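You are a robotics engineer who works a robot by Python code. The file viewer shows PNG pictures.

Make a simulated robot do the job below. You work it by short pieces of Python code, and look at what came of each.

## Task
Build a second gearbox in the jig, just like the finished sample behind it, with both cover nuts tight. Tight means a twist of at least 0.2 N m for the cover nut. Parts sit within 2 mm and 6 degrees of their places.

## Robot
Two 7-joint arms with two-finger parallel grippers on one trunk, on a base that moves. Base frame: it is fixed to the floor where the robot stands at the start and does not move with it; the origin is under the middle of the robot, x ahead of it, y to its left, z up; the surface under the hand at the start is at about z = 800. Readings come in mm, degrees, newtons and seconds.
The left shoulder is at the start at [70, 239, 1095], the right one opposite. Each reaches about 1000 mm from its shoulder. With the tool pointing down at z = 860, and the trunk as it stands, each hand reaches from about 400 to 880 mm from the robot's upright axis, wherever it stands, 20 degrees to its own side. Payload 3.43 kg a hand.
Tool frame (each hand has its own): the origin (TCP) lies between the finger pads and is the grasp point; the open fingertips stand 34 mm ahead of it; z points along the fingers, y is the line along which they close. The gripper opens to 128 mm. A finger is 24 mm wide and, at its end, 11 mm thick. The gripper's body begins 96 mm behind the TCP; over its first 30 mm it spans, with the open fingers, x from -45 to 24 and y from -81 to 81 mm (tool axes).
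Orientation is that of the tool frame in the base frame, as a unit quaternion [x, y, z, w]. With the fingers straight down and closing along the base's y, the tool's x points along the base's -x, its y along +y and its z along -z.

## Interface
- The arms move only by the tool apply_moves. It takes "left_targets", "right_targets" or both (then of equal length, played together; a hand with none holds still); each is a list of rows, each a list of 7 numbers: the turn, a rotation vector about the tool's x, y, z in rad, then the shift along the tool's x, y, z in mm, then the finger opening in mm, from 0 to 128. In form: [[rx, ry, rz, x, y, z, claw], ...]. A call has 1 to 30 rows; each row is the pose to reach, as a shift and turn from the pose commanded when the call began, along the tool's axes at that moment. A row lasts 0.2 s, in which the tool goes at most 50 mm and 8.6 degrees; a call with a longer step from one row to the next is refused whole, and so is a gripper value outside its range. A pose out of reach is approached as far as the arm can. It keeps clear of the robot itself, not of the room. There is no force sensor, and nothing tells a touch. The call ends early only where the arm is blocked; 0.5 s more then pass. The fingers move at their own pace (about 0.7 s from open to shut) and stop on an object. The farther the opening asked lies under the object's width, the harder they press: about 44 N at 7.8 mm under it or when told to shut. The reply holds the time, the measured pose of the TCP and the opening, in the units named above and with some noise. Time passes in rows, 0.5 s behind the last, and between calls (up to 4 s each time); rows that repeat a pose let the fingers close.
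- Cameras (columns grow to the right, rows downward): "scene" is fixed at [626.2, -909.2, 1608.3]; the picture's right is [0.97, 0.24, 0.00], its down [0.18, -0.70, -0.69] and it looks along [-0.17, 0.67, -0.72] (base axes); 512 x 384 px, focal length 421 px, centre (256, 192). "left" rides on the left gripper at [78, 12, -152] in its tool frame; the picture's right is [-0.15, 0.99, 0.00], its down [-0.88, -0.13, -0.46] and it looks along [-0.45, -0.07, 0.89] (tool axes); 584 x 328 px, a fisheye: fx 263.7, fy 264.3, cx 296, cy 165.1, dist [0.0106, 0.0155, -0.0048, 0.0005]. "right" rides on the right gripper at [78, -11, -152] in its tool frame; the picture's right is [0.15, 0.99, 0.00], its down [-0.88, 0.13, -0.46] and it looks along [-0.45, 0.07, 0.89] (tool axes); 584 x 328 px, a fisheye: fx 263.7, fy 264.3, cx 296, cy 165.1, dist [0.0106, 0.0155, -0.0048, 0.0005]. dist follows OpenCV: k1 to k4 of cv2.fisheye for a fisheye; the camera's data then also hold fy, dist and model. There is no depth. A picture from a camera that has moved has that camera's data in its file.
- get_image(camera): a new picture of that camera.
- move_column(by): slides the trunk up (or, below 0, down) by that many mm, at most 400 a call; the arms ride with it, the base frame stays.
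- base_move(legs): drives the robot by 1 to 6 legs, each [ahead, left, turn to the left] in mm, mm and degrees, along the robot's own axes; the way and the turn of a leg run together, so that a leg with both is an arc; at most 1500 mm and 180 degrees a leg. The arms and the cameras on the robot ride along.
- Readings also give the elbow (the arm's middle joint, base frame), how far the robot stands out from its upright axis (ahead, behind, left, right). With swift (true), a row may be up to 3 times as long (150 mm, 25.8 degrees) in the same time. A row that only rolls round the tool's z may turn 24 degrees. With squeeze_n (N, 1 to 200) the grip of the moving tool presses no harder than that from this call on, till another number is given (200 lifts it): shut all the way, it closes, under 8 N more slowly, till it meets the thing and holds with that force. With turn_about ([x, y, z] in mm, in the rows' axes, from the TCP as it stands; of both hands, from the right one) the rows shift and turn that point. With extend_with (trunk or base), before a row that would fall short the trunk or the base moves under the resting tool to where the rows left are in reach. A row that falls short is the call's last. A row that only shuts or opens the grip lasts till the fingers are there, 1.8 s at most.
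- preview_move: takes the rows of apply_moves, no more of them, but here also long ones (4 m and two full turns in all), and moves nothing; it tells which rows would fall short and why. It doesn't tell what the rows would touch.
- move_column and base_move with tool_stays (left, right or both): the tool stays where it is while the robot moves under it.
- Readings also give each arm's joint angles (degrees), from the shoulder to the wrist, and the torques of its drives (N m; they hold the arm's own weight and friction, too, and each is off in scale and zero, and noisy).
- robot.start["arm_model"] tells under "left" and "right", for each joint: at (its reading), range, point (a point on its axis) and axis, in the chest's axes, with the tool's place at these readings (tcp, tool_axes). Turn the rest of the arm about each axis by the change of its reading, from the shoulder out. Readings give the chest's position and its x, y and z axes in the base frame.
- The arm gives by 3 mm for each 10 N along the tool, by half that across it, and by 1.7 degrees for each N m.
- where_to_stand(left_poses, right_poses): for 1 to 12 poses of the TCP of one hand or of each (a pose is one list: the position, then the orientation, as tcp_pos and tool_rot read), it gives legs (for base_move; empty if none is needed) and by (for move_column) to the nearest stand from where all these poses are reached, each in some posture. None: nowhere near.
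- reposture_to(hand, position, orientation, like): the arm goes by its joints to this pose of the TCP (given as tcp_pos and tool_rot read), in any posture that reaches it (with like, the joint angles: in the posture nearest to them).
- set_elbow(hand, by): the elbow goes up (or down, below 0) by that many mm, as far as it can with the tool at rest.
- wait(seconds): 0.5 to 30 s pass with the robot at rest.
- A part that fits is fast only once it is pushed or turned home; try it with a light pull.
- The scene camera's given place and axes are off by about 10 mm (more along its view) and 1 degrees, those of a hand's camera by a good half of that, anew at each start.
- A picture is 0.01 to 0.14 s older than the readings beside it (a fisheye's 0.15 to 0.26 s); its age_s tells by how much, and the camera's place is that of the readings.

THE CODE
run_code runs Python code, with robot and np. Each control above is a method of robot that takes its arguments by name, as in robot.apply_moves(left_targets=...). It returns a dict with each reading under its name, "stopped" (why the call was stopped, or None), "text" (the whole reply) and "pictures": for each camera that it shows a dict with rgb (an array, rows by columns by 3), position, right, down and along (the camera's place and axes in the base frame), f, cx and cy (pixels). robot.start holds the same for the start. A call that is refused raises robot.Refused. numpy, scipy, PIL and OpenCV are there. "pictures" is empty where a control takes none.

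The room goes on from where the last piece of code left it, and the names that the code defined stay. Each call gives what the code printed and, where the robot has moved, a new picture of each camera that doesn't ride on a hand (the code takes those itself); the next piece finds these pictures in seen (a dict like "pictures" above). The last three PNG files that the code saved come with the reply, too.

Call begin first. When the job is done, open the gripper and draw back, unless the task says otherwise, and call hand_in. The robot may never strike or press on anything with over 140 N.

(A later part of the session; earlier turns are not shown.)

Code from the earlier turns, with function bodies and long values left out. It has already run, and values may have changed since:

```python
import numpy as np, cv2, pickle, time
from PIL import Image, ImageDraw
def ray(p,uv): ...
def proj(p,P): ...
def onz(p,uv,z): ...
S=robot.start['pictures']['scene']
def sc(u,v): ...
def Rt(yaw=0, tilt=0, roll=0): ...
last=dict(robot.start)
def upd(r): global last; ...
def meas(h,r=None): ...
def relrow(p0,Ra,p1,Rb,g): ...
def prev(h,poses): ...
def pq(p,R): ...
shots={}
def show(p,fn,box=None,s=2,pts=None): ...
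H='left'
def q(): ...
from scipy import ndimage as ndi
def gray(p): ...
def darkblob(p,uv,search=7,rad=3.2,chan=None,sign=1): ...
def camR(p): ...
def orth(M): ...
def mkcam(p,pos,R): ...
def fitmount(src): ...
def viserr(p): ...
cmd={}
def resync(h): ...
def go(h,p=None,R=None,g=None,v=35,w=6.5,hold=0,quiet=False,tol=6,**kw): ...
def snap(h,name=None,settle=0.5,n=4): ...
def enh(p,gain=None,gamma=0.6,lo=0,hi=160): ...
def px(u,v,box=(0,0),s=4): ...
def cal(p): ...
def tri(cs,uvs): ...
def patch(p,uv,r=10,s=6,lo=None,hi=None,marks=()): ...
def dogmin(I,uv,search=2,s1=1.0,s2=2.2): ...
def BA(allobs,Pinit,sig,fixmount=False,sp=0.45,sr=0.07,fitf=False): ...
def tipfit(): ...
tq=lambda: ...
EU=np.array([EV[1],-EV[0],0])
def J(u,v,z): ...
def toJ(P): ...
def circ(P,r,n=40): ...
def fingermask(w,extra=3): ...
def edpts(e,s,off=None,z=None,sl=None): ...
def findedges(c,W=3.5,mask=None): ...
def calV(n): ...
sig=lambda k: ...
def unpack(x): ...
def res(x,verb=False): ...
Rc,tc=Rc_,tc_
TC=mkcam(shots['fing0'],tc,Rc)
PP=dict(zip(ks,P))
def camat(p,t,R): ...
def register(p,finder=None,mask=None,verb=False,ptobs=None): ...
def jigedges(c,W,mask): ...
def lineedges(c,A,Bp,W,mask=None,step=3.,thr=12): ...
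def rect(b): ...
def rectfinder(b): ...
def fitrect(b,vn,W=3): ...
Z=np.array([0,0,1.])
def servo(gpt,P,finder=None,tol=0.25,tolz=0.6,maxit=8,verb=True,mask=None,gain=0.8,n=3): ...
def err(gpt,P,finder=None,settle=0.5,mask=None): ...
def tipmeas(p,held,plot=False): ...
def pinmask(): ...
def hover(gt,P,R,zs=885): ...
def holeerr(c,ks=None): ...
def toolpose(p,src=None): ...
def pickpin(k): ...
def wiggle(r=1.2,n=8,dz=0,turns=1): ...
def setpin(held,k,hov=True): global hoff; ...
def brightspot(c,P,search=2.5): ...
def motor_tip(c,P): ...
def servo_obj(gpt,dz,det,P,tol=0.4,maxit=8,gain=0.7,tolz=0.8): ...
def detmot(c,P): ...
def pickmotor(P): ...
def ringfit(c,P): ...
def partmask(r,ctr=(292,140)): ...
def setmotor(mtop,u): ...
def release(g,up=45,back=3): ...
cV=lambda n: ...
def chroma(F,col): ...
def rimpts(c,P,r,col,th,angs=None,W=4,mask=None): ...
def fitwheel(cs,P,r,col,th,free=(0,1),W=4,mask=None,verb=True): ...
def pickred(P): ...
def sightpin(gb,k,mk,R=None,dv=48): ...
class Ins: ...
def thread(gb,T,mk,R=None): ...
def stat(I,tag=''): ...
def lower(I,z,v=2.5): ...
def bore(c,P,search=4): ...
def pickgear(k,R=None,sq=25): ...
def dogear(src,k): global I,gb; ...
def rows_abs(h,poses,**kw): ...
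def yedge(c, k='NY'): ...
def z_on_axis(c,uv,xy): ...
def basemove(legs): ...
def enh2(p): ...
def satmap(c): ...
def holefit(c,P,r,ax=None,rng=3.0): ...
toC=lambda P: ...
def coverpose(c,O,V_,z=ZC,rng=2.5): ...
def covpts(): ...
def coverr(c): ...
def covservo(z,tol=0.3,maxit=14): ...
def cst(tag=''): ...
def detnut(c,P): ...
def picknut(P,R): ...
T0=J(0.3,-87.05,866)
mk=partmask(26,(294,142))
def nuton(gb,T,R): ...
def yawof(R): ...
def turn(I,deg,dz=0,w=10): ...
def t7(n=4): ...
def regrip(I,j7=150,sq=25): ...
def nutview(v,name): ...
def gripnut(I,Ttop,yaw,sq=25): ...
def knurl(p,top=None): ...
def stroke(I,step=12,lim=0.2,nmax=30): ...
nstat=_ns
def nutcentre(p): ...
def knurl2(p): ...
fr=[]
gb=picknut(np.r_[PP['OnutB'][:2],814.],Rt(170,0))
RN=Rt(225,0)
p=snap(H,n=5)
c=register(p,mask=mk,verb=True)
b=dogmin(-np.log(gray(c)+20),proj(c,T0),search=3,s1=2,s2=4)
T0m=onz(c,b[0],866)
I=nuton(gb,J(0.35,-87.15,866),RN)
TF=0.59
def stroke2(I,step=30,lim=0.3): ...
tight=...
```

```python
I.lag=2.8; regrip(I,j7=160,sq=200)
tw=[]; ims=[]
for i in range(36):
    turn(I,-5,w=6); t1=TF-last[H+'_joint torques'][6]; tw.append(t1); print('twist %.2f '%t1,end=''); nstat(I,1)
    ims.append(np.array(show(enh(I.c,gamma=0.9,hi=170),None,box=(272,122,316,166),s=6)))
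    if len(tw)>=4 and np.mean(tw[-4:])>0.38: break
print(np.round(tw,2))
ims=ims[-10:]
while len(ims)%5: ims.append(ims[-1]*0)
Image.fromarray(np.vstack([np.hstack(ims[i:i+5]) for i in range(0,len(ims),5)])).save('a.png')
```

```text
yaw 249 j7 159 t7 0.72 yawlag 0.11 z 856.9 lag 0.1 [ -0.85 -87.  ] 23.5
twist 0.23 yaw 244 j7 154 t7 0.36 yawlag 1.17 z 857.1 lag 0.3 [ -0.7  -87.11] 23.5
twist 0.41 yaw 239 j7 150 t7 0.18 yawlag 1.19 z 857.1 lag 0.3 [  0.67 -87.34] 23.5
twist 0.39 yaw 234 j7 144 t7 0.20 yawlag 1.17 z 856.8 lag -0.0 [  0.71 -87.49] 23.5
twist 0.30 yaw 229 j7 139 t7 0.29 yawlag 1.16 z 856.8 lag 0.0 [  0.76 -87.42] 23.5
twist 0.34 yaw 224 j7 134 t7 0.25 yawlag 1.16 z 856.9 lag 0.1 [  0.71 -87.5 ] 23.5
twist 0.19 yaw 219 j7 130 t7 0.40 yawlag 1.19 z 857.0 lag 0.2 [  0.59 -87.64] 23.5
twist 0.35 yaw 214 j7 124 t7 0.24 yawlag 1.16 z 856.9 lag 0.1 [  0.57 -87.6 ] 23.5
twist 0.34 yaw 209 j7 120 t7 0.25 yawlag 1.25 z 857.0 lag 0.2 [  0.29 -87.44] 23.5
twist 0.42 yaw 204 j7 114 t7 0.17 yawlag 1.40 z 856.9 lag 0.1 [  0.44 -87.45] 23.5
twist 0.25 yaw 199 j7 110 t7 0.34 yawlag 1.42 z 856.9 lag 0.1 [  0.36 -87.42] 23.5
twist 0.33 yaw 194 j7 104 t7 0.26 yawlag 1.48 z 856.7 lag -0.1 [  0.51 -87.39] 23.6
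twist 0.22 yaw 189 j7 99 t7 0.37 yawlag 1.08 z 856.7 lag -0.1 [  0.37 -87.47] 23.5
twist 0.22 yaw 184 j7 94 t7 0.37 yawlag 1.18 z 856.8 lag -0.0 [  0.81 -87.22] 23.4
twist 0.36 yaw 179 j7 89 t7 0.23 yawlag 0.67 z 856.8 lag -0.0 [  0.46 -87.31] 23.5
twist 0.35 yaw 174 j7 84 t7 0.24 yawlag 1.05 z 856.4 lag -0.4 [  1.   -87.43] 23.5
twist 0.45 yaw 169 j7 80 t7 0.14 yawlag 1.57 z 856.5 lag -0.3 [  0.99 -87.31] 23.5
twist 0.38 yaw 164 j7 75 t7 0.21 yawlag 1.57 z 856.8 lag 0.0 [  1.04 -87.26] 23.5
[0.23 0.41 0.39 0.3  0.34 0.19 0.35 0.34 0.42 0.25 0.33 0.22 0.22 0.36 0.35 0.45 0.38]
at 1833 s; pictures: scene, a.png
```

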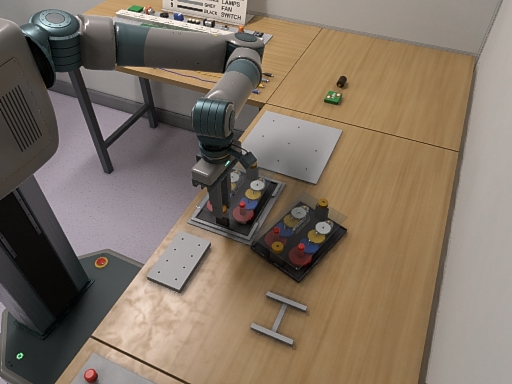

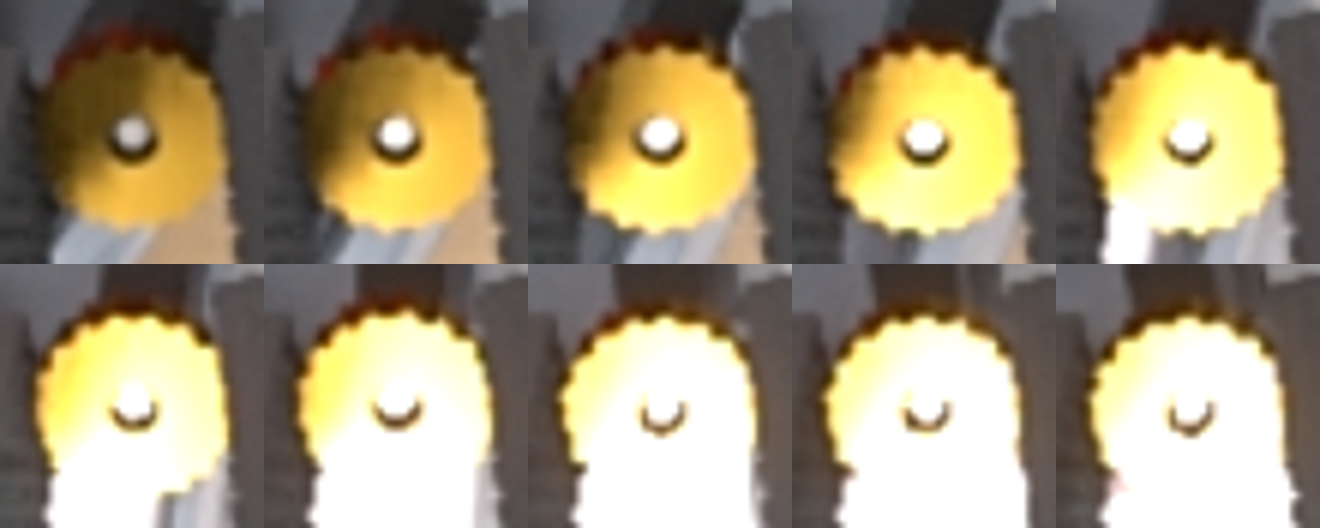

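```python
def knurl3(p):
    uv0=nutcentre(p); d=ray(TC,uv0)[0]; top=tc+d*(24-tc[2])/d[2]
    F=p['f32']; C=(F[...,0]-F[...,2])
    a=np.radians(np.arange(128,228.1,1.)); rr=np.arange(10.5,14.1,0.25); uv=proj(TC,top+rr[:,None,None]*np.stack([np.cos(a),np.sin(a),0*a],1)[None])
    pr=ndi.map_coordinates(C,[uv[...,1],uv[...,0]],order=1).mean(0); pr=pr-np.polyval(np.polyfit(a-np.pi,pr,4),a-np.pi); w=np.hanning(len(a))
    k=(pr*w*np.exp(-1j*20*(a-np.pi))).sum(); return np.degrees(np.angle(k))/20,abs(k)
I.lag=0; regrip(I,j7=10,sq=200)
ims=[]; tw=[]
for i in range(10):
    if i: turn(I,-4,w=6); tw.append(TF-last[H+'_joint torques'][6]); print('twist %.2f '%tw[-1],end='')
    nstat(I,1); p=snap(H,n=5,settle=0); print('     knurl',np.round(knurl3(p),1)); ims.append(np.array(show(enh(p,gamma=0.9,hi=170),None,box=(272,122,316,166),s=6)))
print(np.mean(tw[1:]))
Image.fromarray(np.vstack([np.hstack(ims[i:i+5]) for i in range(0,len(ims),5)])).save('a.png')
```

```text
yaw 100 j7 10 t7 0.56 yawlag -0.10 z 857.7 lag 0.9 [  0.51 -88.32] 23.6
yaw 100 j7 10 t7 0.55 yawlag -0.09 z 857.6 lag 0.8 [  0.53 -88.3 ] 23.6
     knurl [-2.9 56.6]
twist 0.14 yaw 96 j7 6 t7 0.45 yawlag 0.87 z 857.7 lag 1.0 [  0.48 -88.04] 23.6
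     knurl [-1.  56.4]
twist 0.27 yaw 92 j7 3 t7 0.32 yawlag 1.32 z 857.5 lag 0.7 [  0.39 -88.41] 23.6
     knurl [ 1.8 49.8]
twist 0.34 yaw 88 j7 -1 t7 0.25 yawlag 0.84 z 857.2 lag 0.4 [  0.56 -88.55] 23.5
     knurl [ 4.4 51.6]
twist 0.28 yaw 84 j7 -5 t7 0.31 yawlag 1.11 z 857.4 lag 0.6 [  0.09 -88.56] 23.4
     knurl [ 7.5 48.3]
twist 0.34 yaw 80 j7 -9 t7 0.25 yawlag 1.20 z 857.0 lag 0.3 [  0.31 -88.27] 23.0
     knurl [-7.3 57.9]
twist 0.25 yaw 76 j7 -13 t7 0.34 yawlag 0.62 z 856.9 lag 0.1 [  0.23 -88.06] 23.4
     knurl [-3.8 44.3]
twist 0.36 yaw 72 j7 -17 t7 0.23 yawlag 1.46 z 856.5 lag -0.2 [  0.07 -87.75] 23.4
     knurl [-0.8 34.9]
twist 0.35 yaw 68 j7 -21 t7 0.24 yawlag 1.35 z 856.4 lag -0.4 [ -0.03 -87.81] 23.4
     knurl [ 1.1 27.3]
twist 0.44 yaw 64 j7 -24 t7 0.15 yawlag 1.69 z 856.5 lag -0.3 [ -0.18 -87.98] 23.4
     knurl [ 1.9 23.9]
0.32875
at 1845 s; pictures: scene, a.png
```

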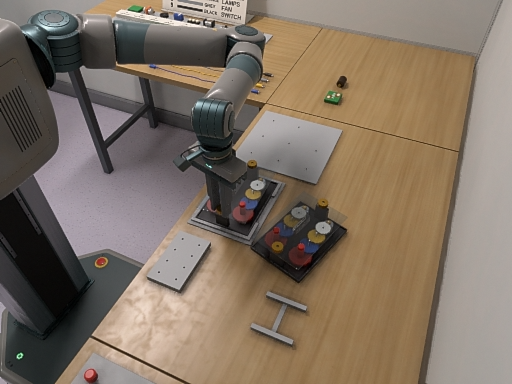

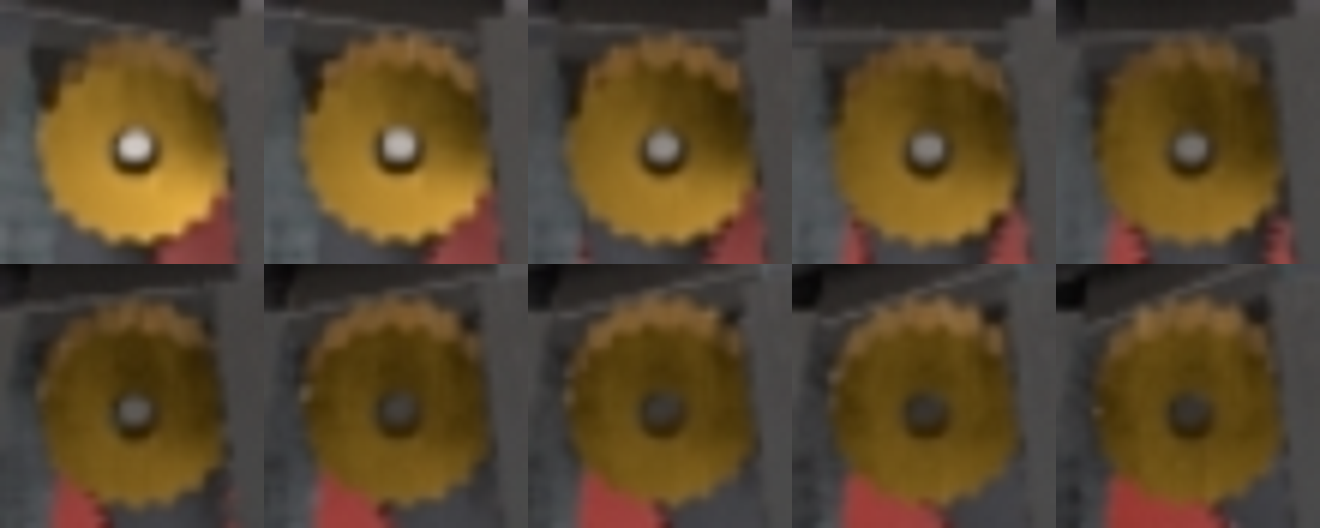

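```python
go(H,g=38,hold=1,quiet=True); go(H,cmd[H][0]+55*Z,v=10,quiet=True)
I.gb=np.array([0,0.2,38.0])
go(H,J(0,0,955),Rt(160,0),quiet=True,w=8)
gripnut(I,J(0.2,86.5,870.4),270-10,sq=200)
ims=[]; tw=[]
for i in range(10):
    if i: turn(I,-4,w=6); tw.append(TF-last[H+'_joint torques'][6]); print('twist %.2f '%tw[-1],end='')
    nstat(I,1); p=snap(H,n=5,settle=0); print('     knurl',np.round(knurl3(p),1)); ims.append(np.array(show(enh(p,gamma=0.9,hi=170),None,box=(272,122,316,166),s=6)))
print(np.mean(tw[1:]))
Image.fromarray(np.vstack([np.hstack(ims[i:i+5]) for i in range(0,len(ims),5)])).save('a.png')
```

```text
[ 0.35 -0.42  0.52]
[ 0.49 -0.04  0.12] [75.0, 65.3, -77.8, 121.0, -95.9, 92.0, 146.1]
yaw 260 j7 146 t7 0.60 yawlag -0.21 z 855.9 lag -0.6 [ 0.5 86.7] 23.9
yaw 260 j7 146 t7 0.49 yawlag -0.22 z 855.9 lag -0.6 [ 0.51 86.7 ] 23.9
     knurl [-7.  43.7]
twist 0.19 yaw 256 j7 143 t7 0.40 yawlag 0.96 z 855.7 lag -0.8 [ 0.53 86.8 ] 23.2
     knurl [-3.5 38.2]
twist 0.23 yaw 252 j7 139 t7 0.36 yawlag 1.12 z 855.6 lag -0.9 [ 0.09 87.24] 23.5
     knurl [-0.  44.2]
twist 0.33 yaw 248 j7 135 t7 0.26 yawlag 1.19 z 855.5 lag -1.1 [ 0.49 86.72] 23.5
     knurl [ 2.1 59.2]
twist 0.30 yaw 244 j7 131 t7 0.29 yawlag 1.00 z 855.7 lag -0.8 [ 0.84 87.2 ] 23.5
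     knurl [ 5.9 50.7]
twist 0.46 yaw 240 j7 127 t7 0.13 yawlag 1.66 z 855.5 lag -1.0 [ 0.73 86.69] 23.5
     knurl [ 7.2 59.6]
twist 0.36 yaw 236 j7 123 t7 0.23 yawlag 1.20 z 855.6 lag -0.9 [ 0.71 86.65] 23.5
     knurl [ 7.5 64. ]
twist 0.48 yaw 232 j7 119 t7 0.11 yawlag 1.25 z 855.8 lag -0.8 [ 0.79 86.9 ] 23.3
     knurl [-8.2 69.2]
twist 0.27 yaw 228 j7 115 t7 0.32 yawlag 1.12 z 855.4 lag -1.2 [ 1.05 87.03] 23.5
     knurl [-5.5 74.3]
twist 0.24 yaw 224 j7 111 t7 0.35 yawlag 1.01 z 855.6 lag -0.9 [ 1.2  87.05] 23.5
     knurl [-2.9 79.8]
0.33375
at 1873 s; pictures: scene, a.png
```

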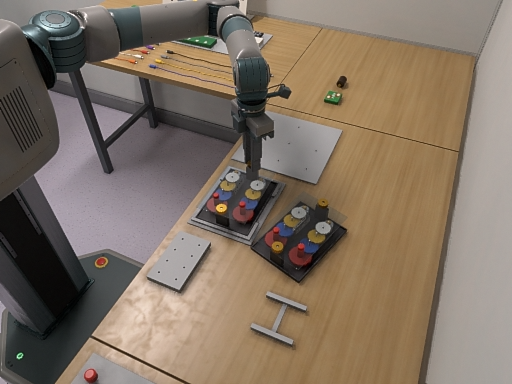

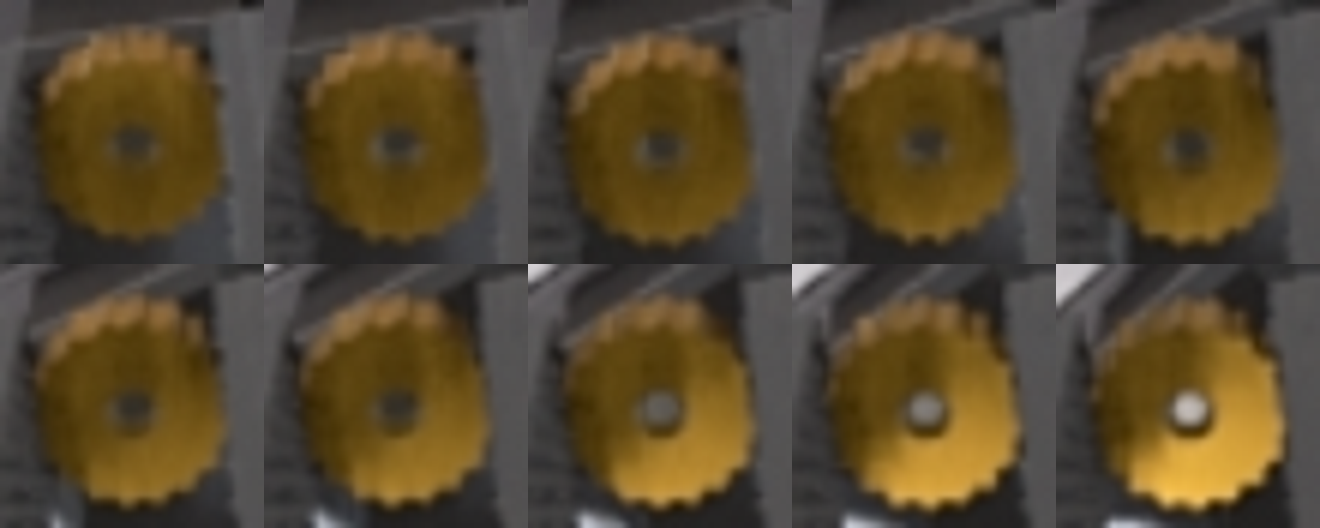

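```python
go(H,g=38,hold=1,quiet=True); go(H,cmd[H][0]+55*Z,v=10,quiet=True)
go(H,J(0,30,950),Rt(170,0),g=128,quiet=True)
go(H,J(-20,0,925),Rt(170,-15),quiet=True); p=snap(H,'fin1',n=6)
go(H,J(0,0,945),Rt(120,0),quiet=True)
go(H,J(0,10,930),Rt(80,5),quiet=True); p=snap(H,'fin2',n=6)
go(H,J(0,0,945),Rt(30,0),quiet=True)
go(H,J(0,0,925),Rt(-10,-5),quiet=True); p=snap(H,'fin3',n=6)
def model():
    o=[]
    for u in (-35.9,35.9):
        o+=[J(u,-47.3,860.5),J(u,-14.4,850),J(u,13.7,850),J(u,39.55,850),J(u,62.4,846)]
        for v,z,r in ((-47.3,826.2,26.2),(-14.4,833,22.6),(13.7,839.3,20.6),(39.55,845.6,18.6)): o+=list(circ(J(u,v,z),r,16))
    for v in (-87,86.6): o+=[J(0,v,870.2)]+list(circ(J(0,v,870.2),12.4,12))
    return np.array(o)+0.3*EU
for n,f in (('fin1','a.png'),('fin2','b.png'),('fin3','c.png')):
    c=register(shots[n],verb=True); show(enh(c,gamma=0.85,hi=210),f,box=(155,0,435,220),s=5,pts=proj(c,model()))
```

```text
reg [-0.17 -0.17 -0.13 -0.27 -0.03  0.17] h-v 16 0.02 h+v 21 0.05 h-u 14 0.12 h+u 11 0.06 p-v 14 -0.04 p+v 21 -0.08 p-u 37 0.06
reg [ 0.55 -0.29 -0.06 -0.04 -0.02 -0.03] h-v 26 -0.07 h+v 26 -0.02 h-u 22 0.25 h+u 22 0.17 p-v 16 -0.02 p+v 32 -0.08 p-u 49 -0.08 p+u 54 0.01
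reg [-0.19  0.36 -0.2   0.    0.19 -0.04] h-v 13 -0.10 h+v 13 -0.01 h-u 22 0.04 h+u 17 0.04 p-v 16 0.09 p+v 16 0.03 p-u 70 0.02
at 1891 s; pictures: scene, a.png, b.png, c.png
```

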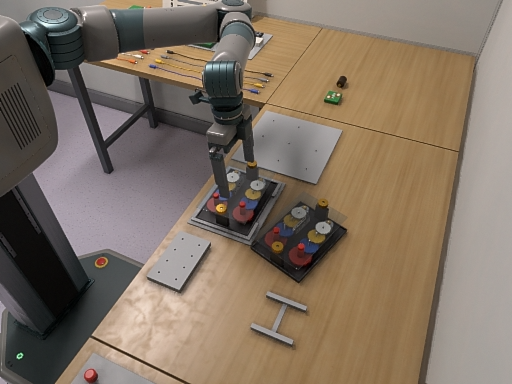

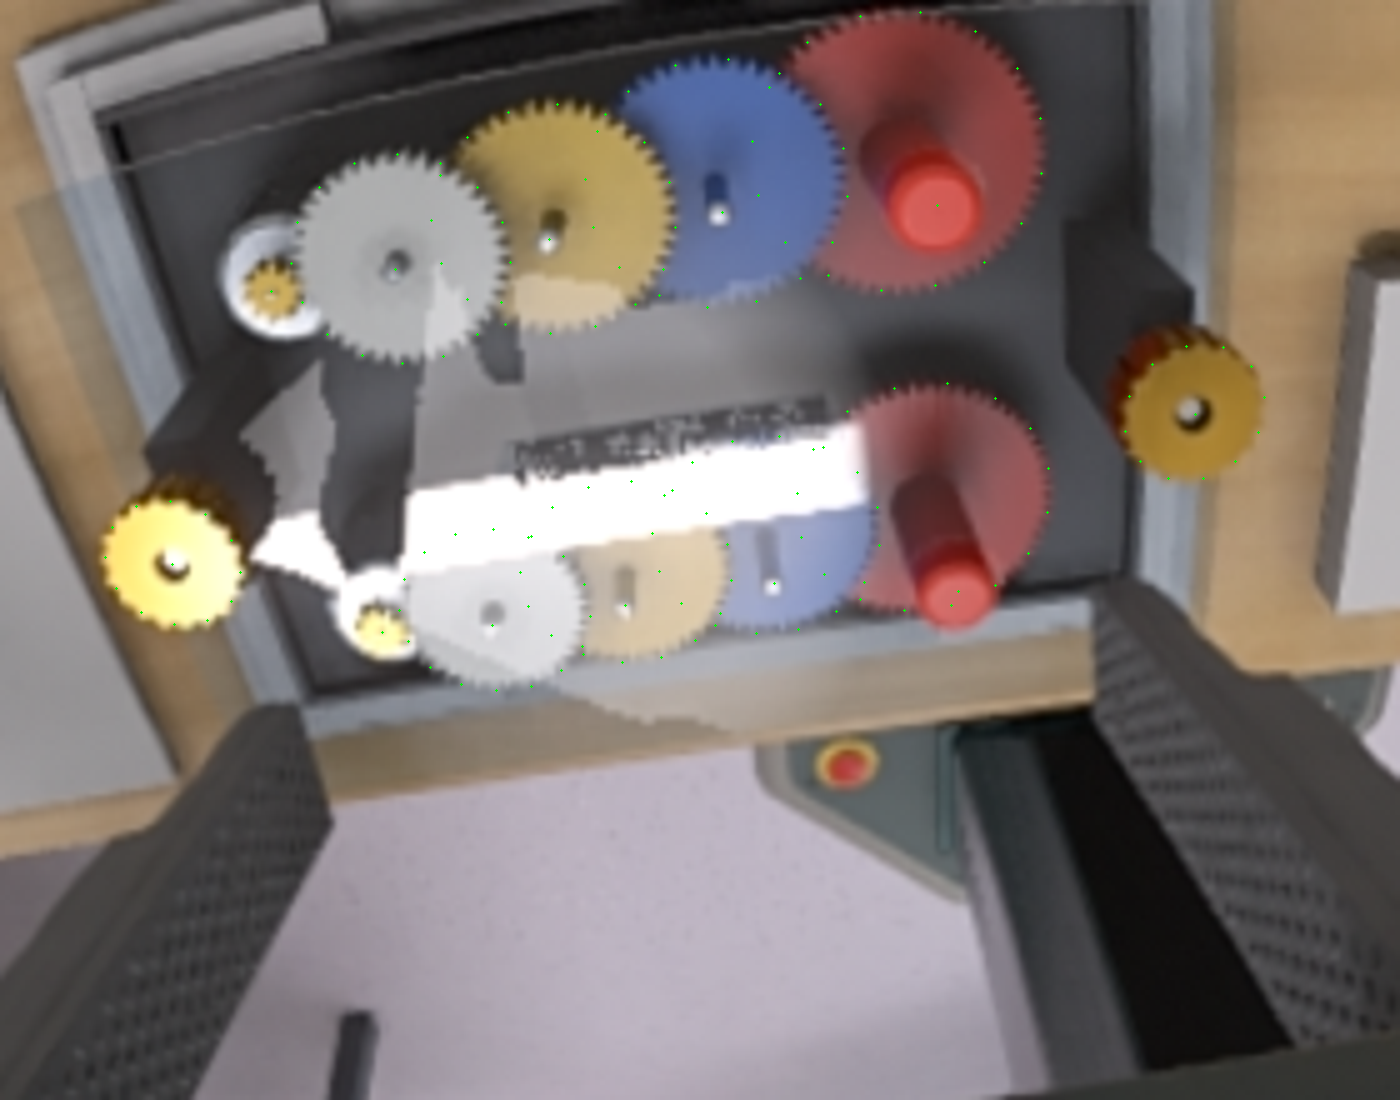

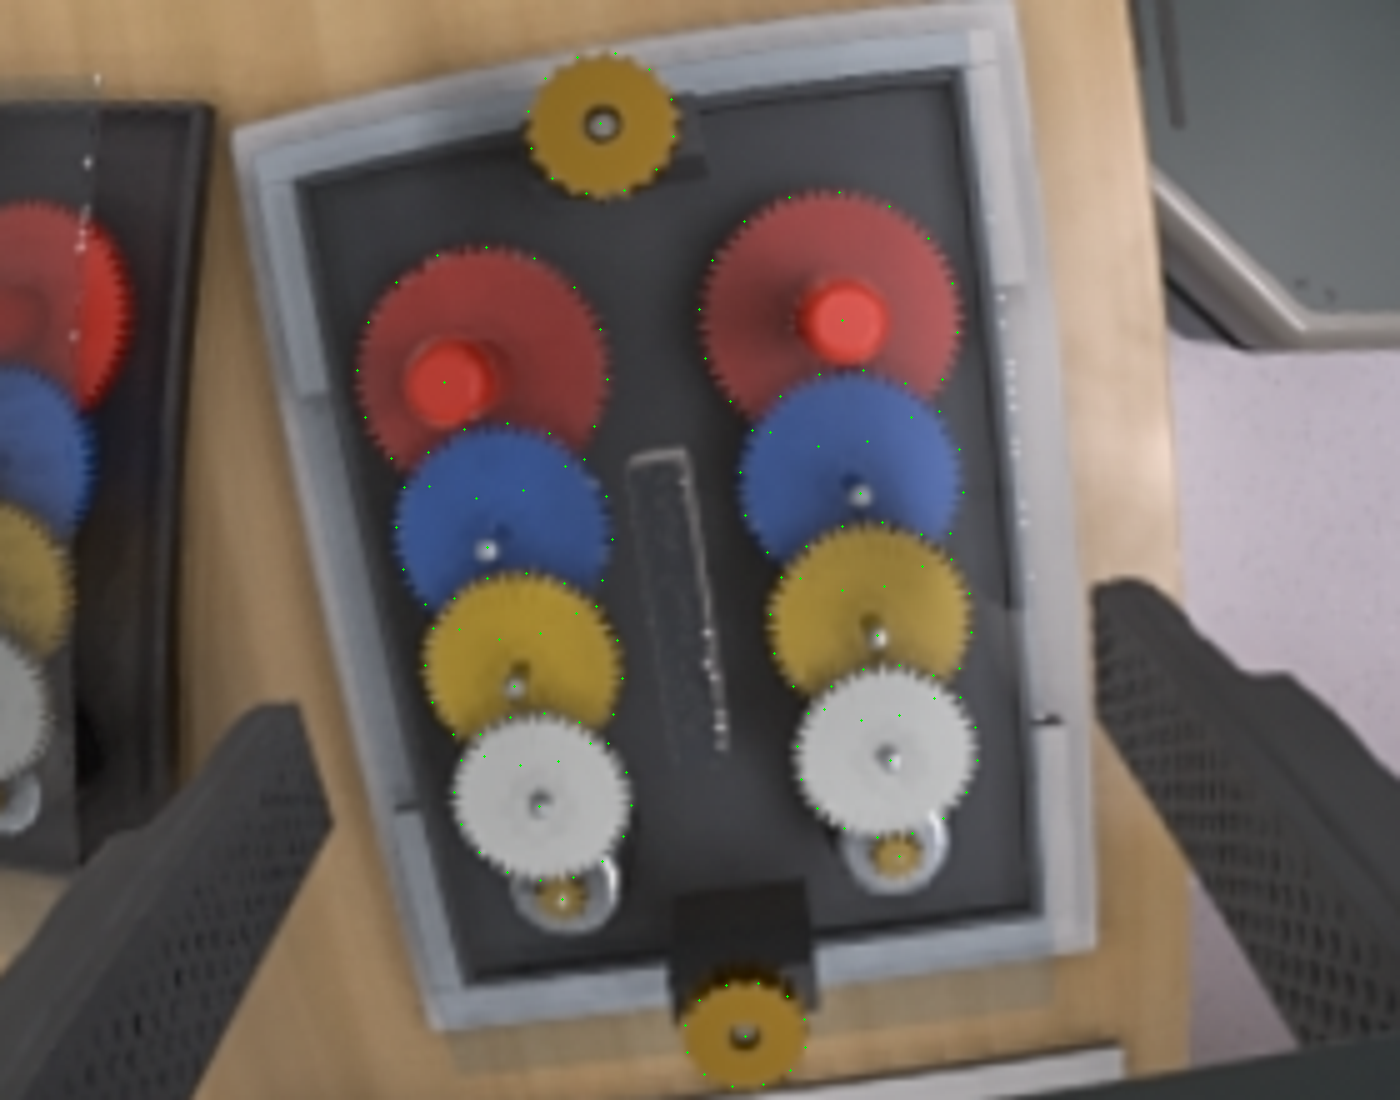

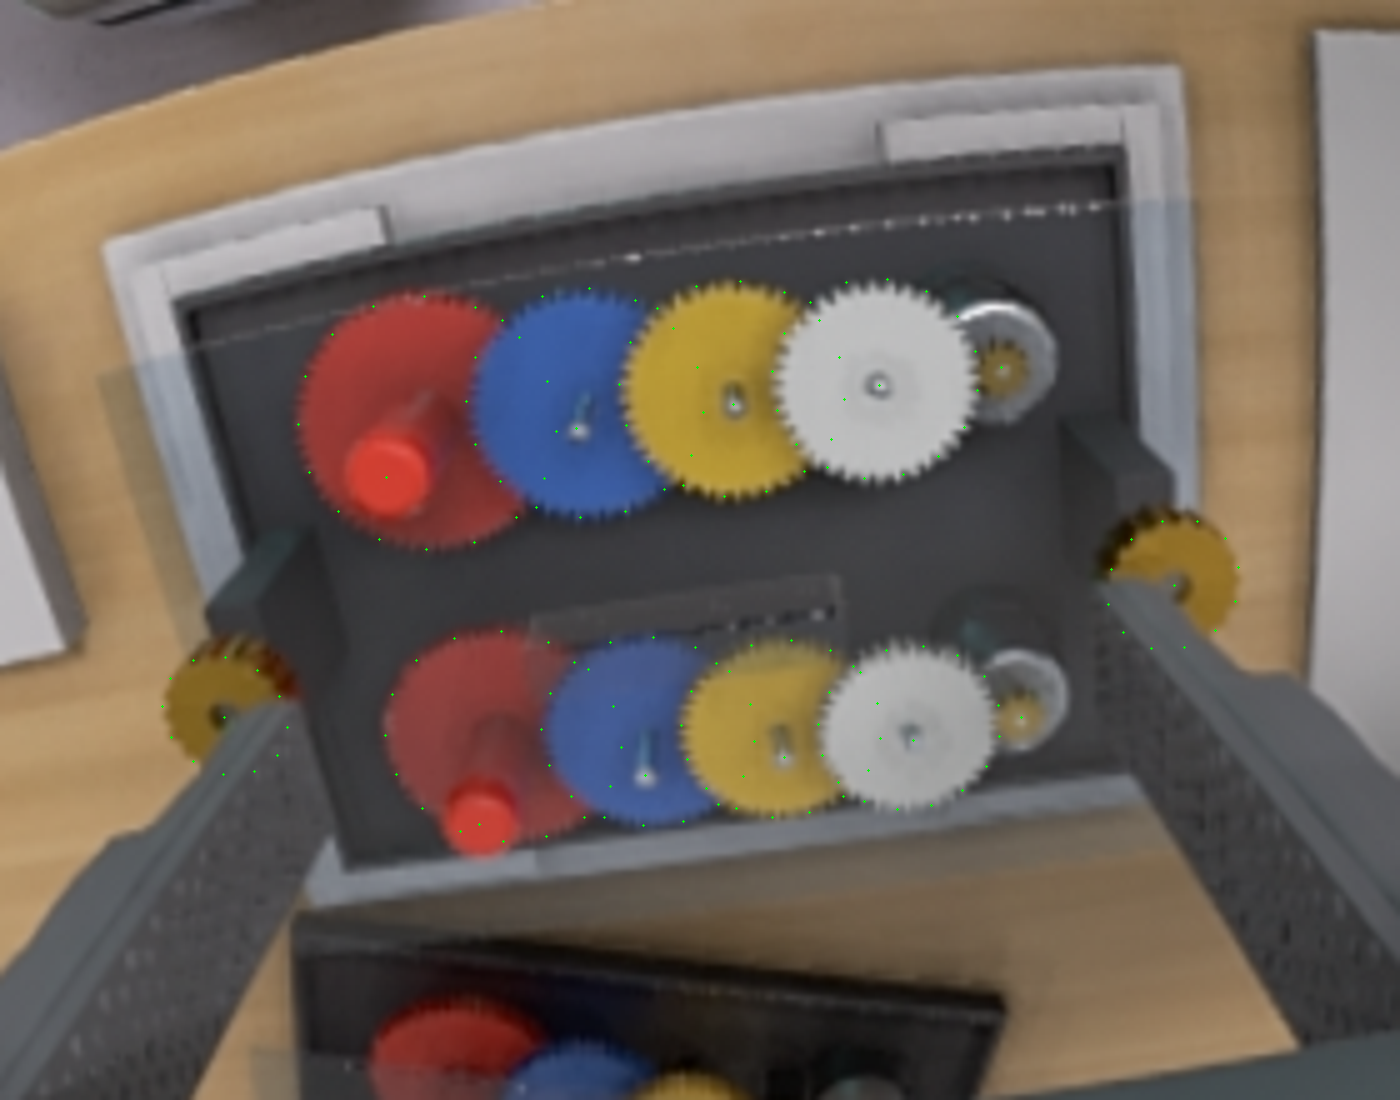

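```python
go(H,J(0,0,1000),Rt(0,0),quiet=True)
go(H,(420,120,1100),Rt(20,0),g=128)
upd(robot.wait(seconds=2))
s1=robot.get_image(camera='scene')['pictures']['scene']
a=Image.fromarray(S['rgb']).crop((60,60,460,384)).resize((800,648),Image.LANCZOS); b=Image.fromarray(s1['rgb']).crop((60,60,460,384)).resize((800,648),Image.LANCZOS)
Image.fromarray(np.hstack([np.array(a),np.array(b)])).save('a.png')
print(last['left_tcp_pos'],last['left_gripper_width'],last['right_tcp_pos'],last['right_gripper_width'])
```

```text
left at [ 419.4  122.  1099.3] err [-0.6  2.  -0.7] ang [-0.06  0.34  0.04] w 127.8
[419.3, 122.0, 1099.3] 127.8 [40.8, -935.4, 1120.4] 127.8
at 1897 s; pictures: scene, a.png
```

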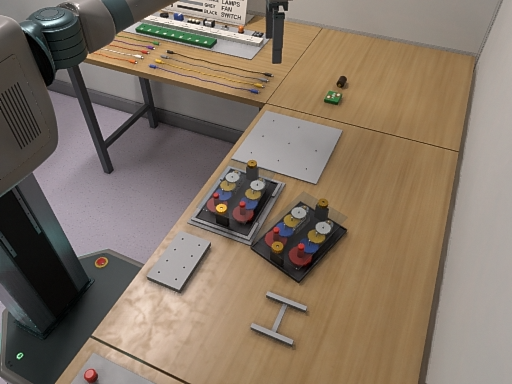

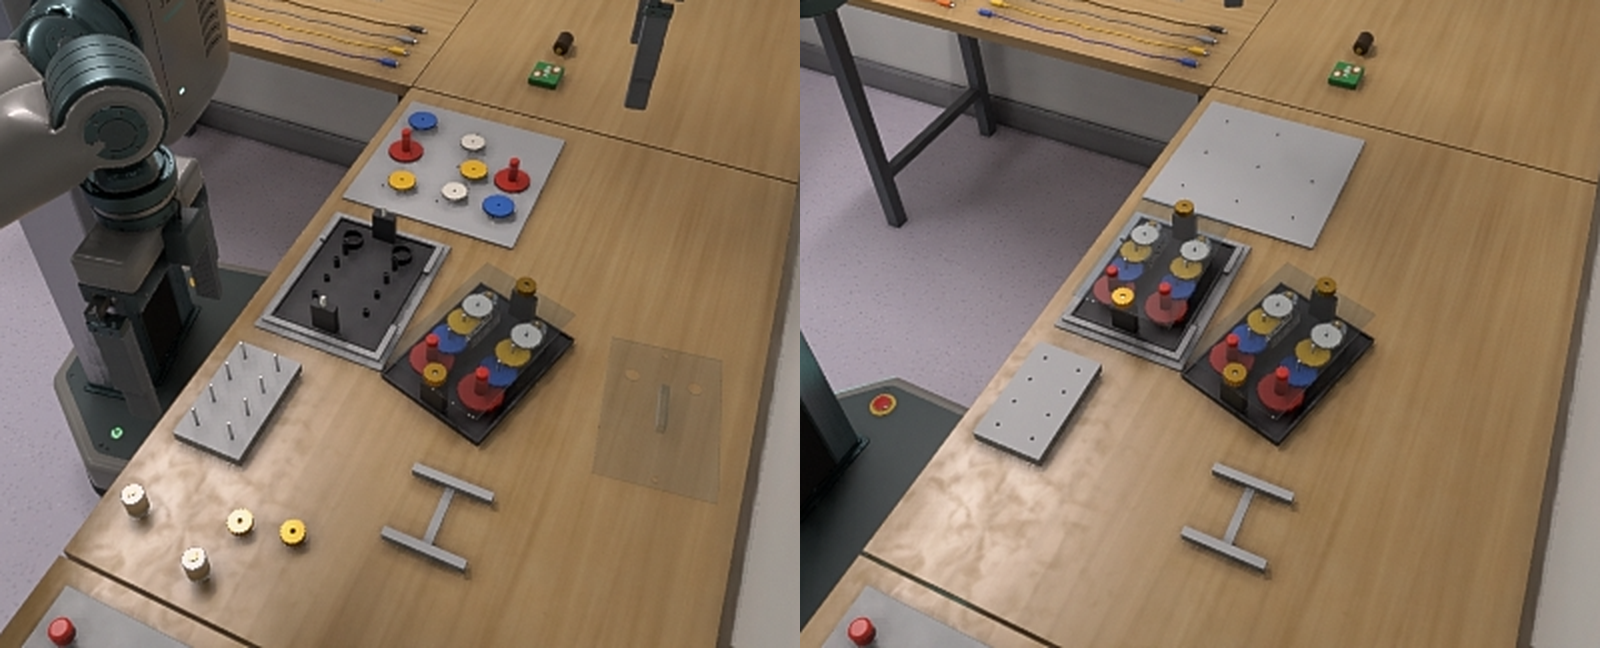

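Request:
hand_in()

```text
Handed in.
```

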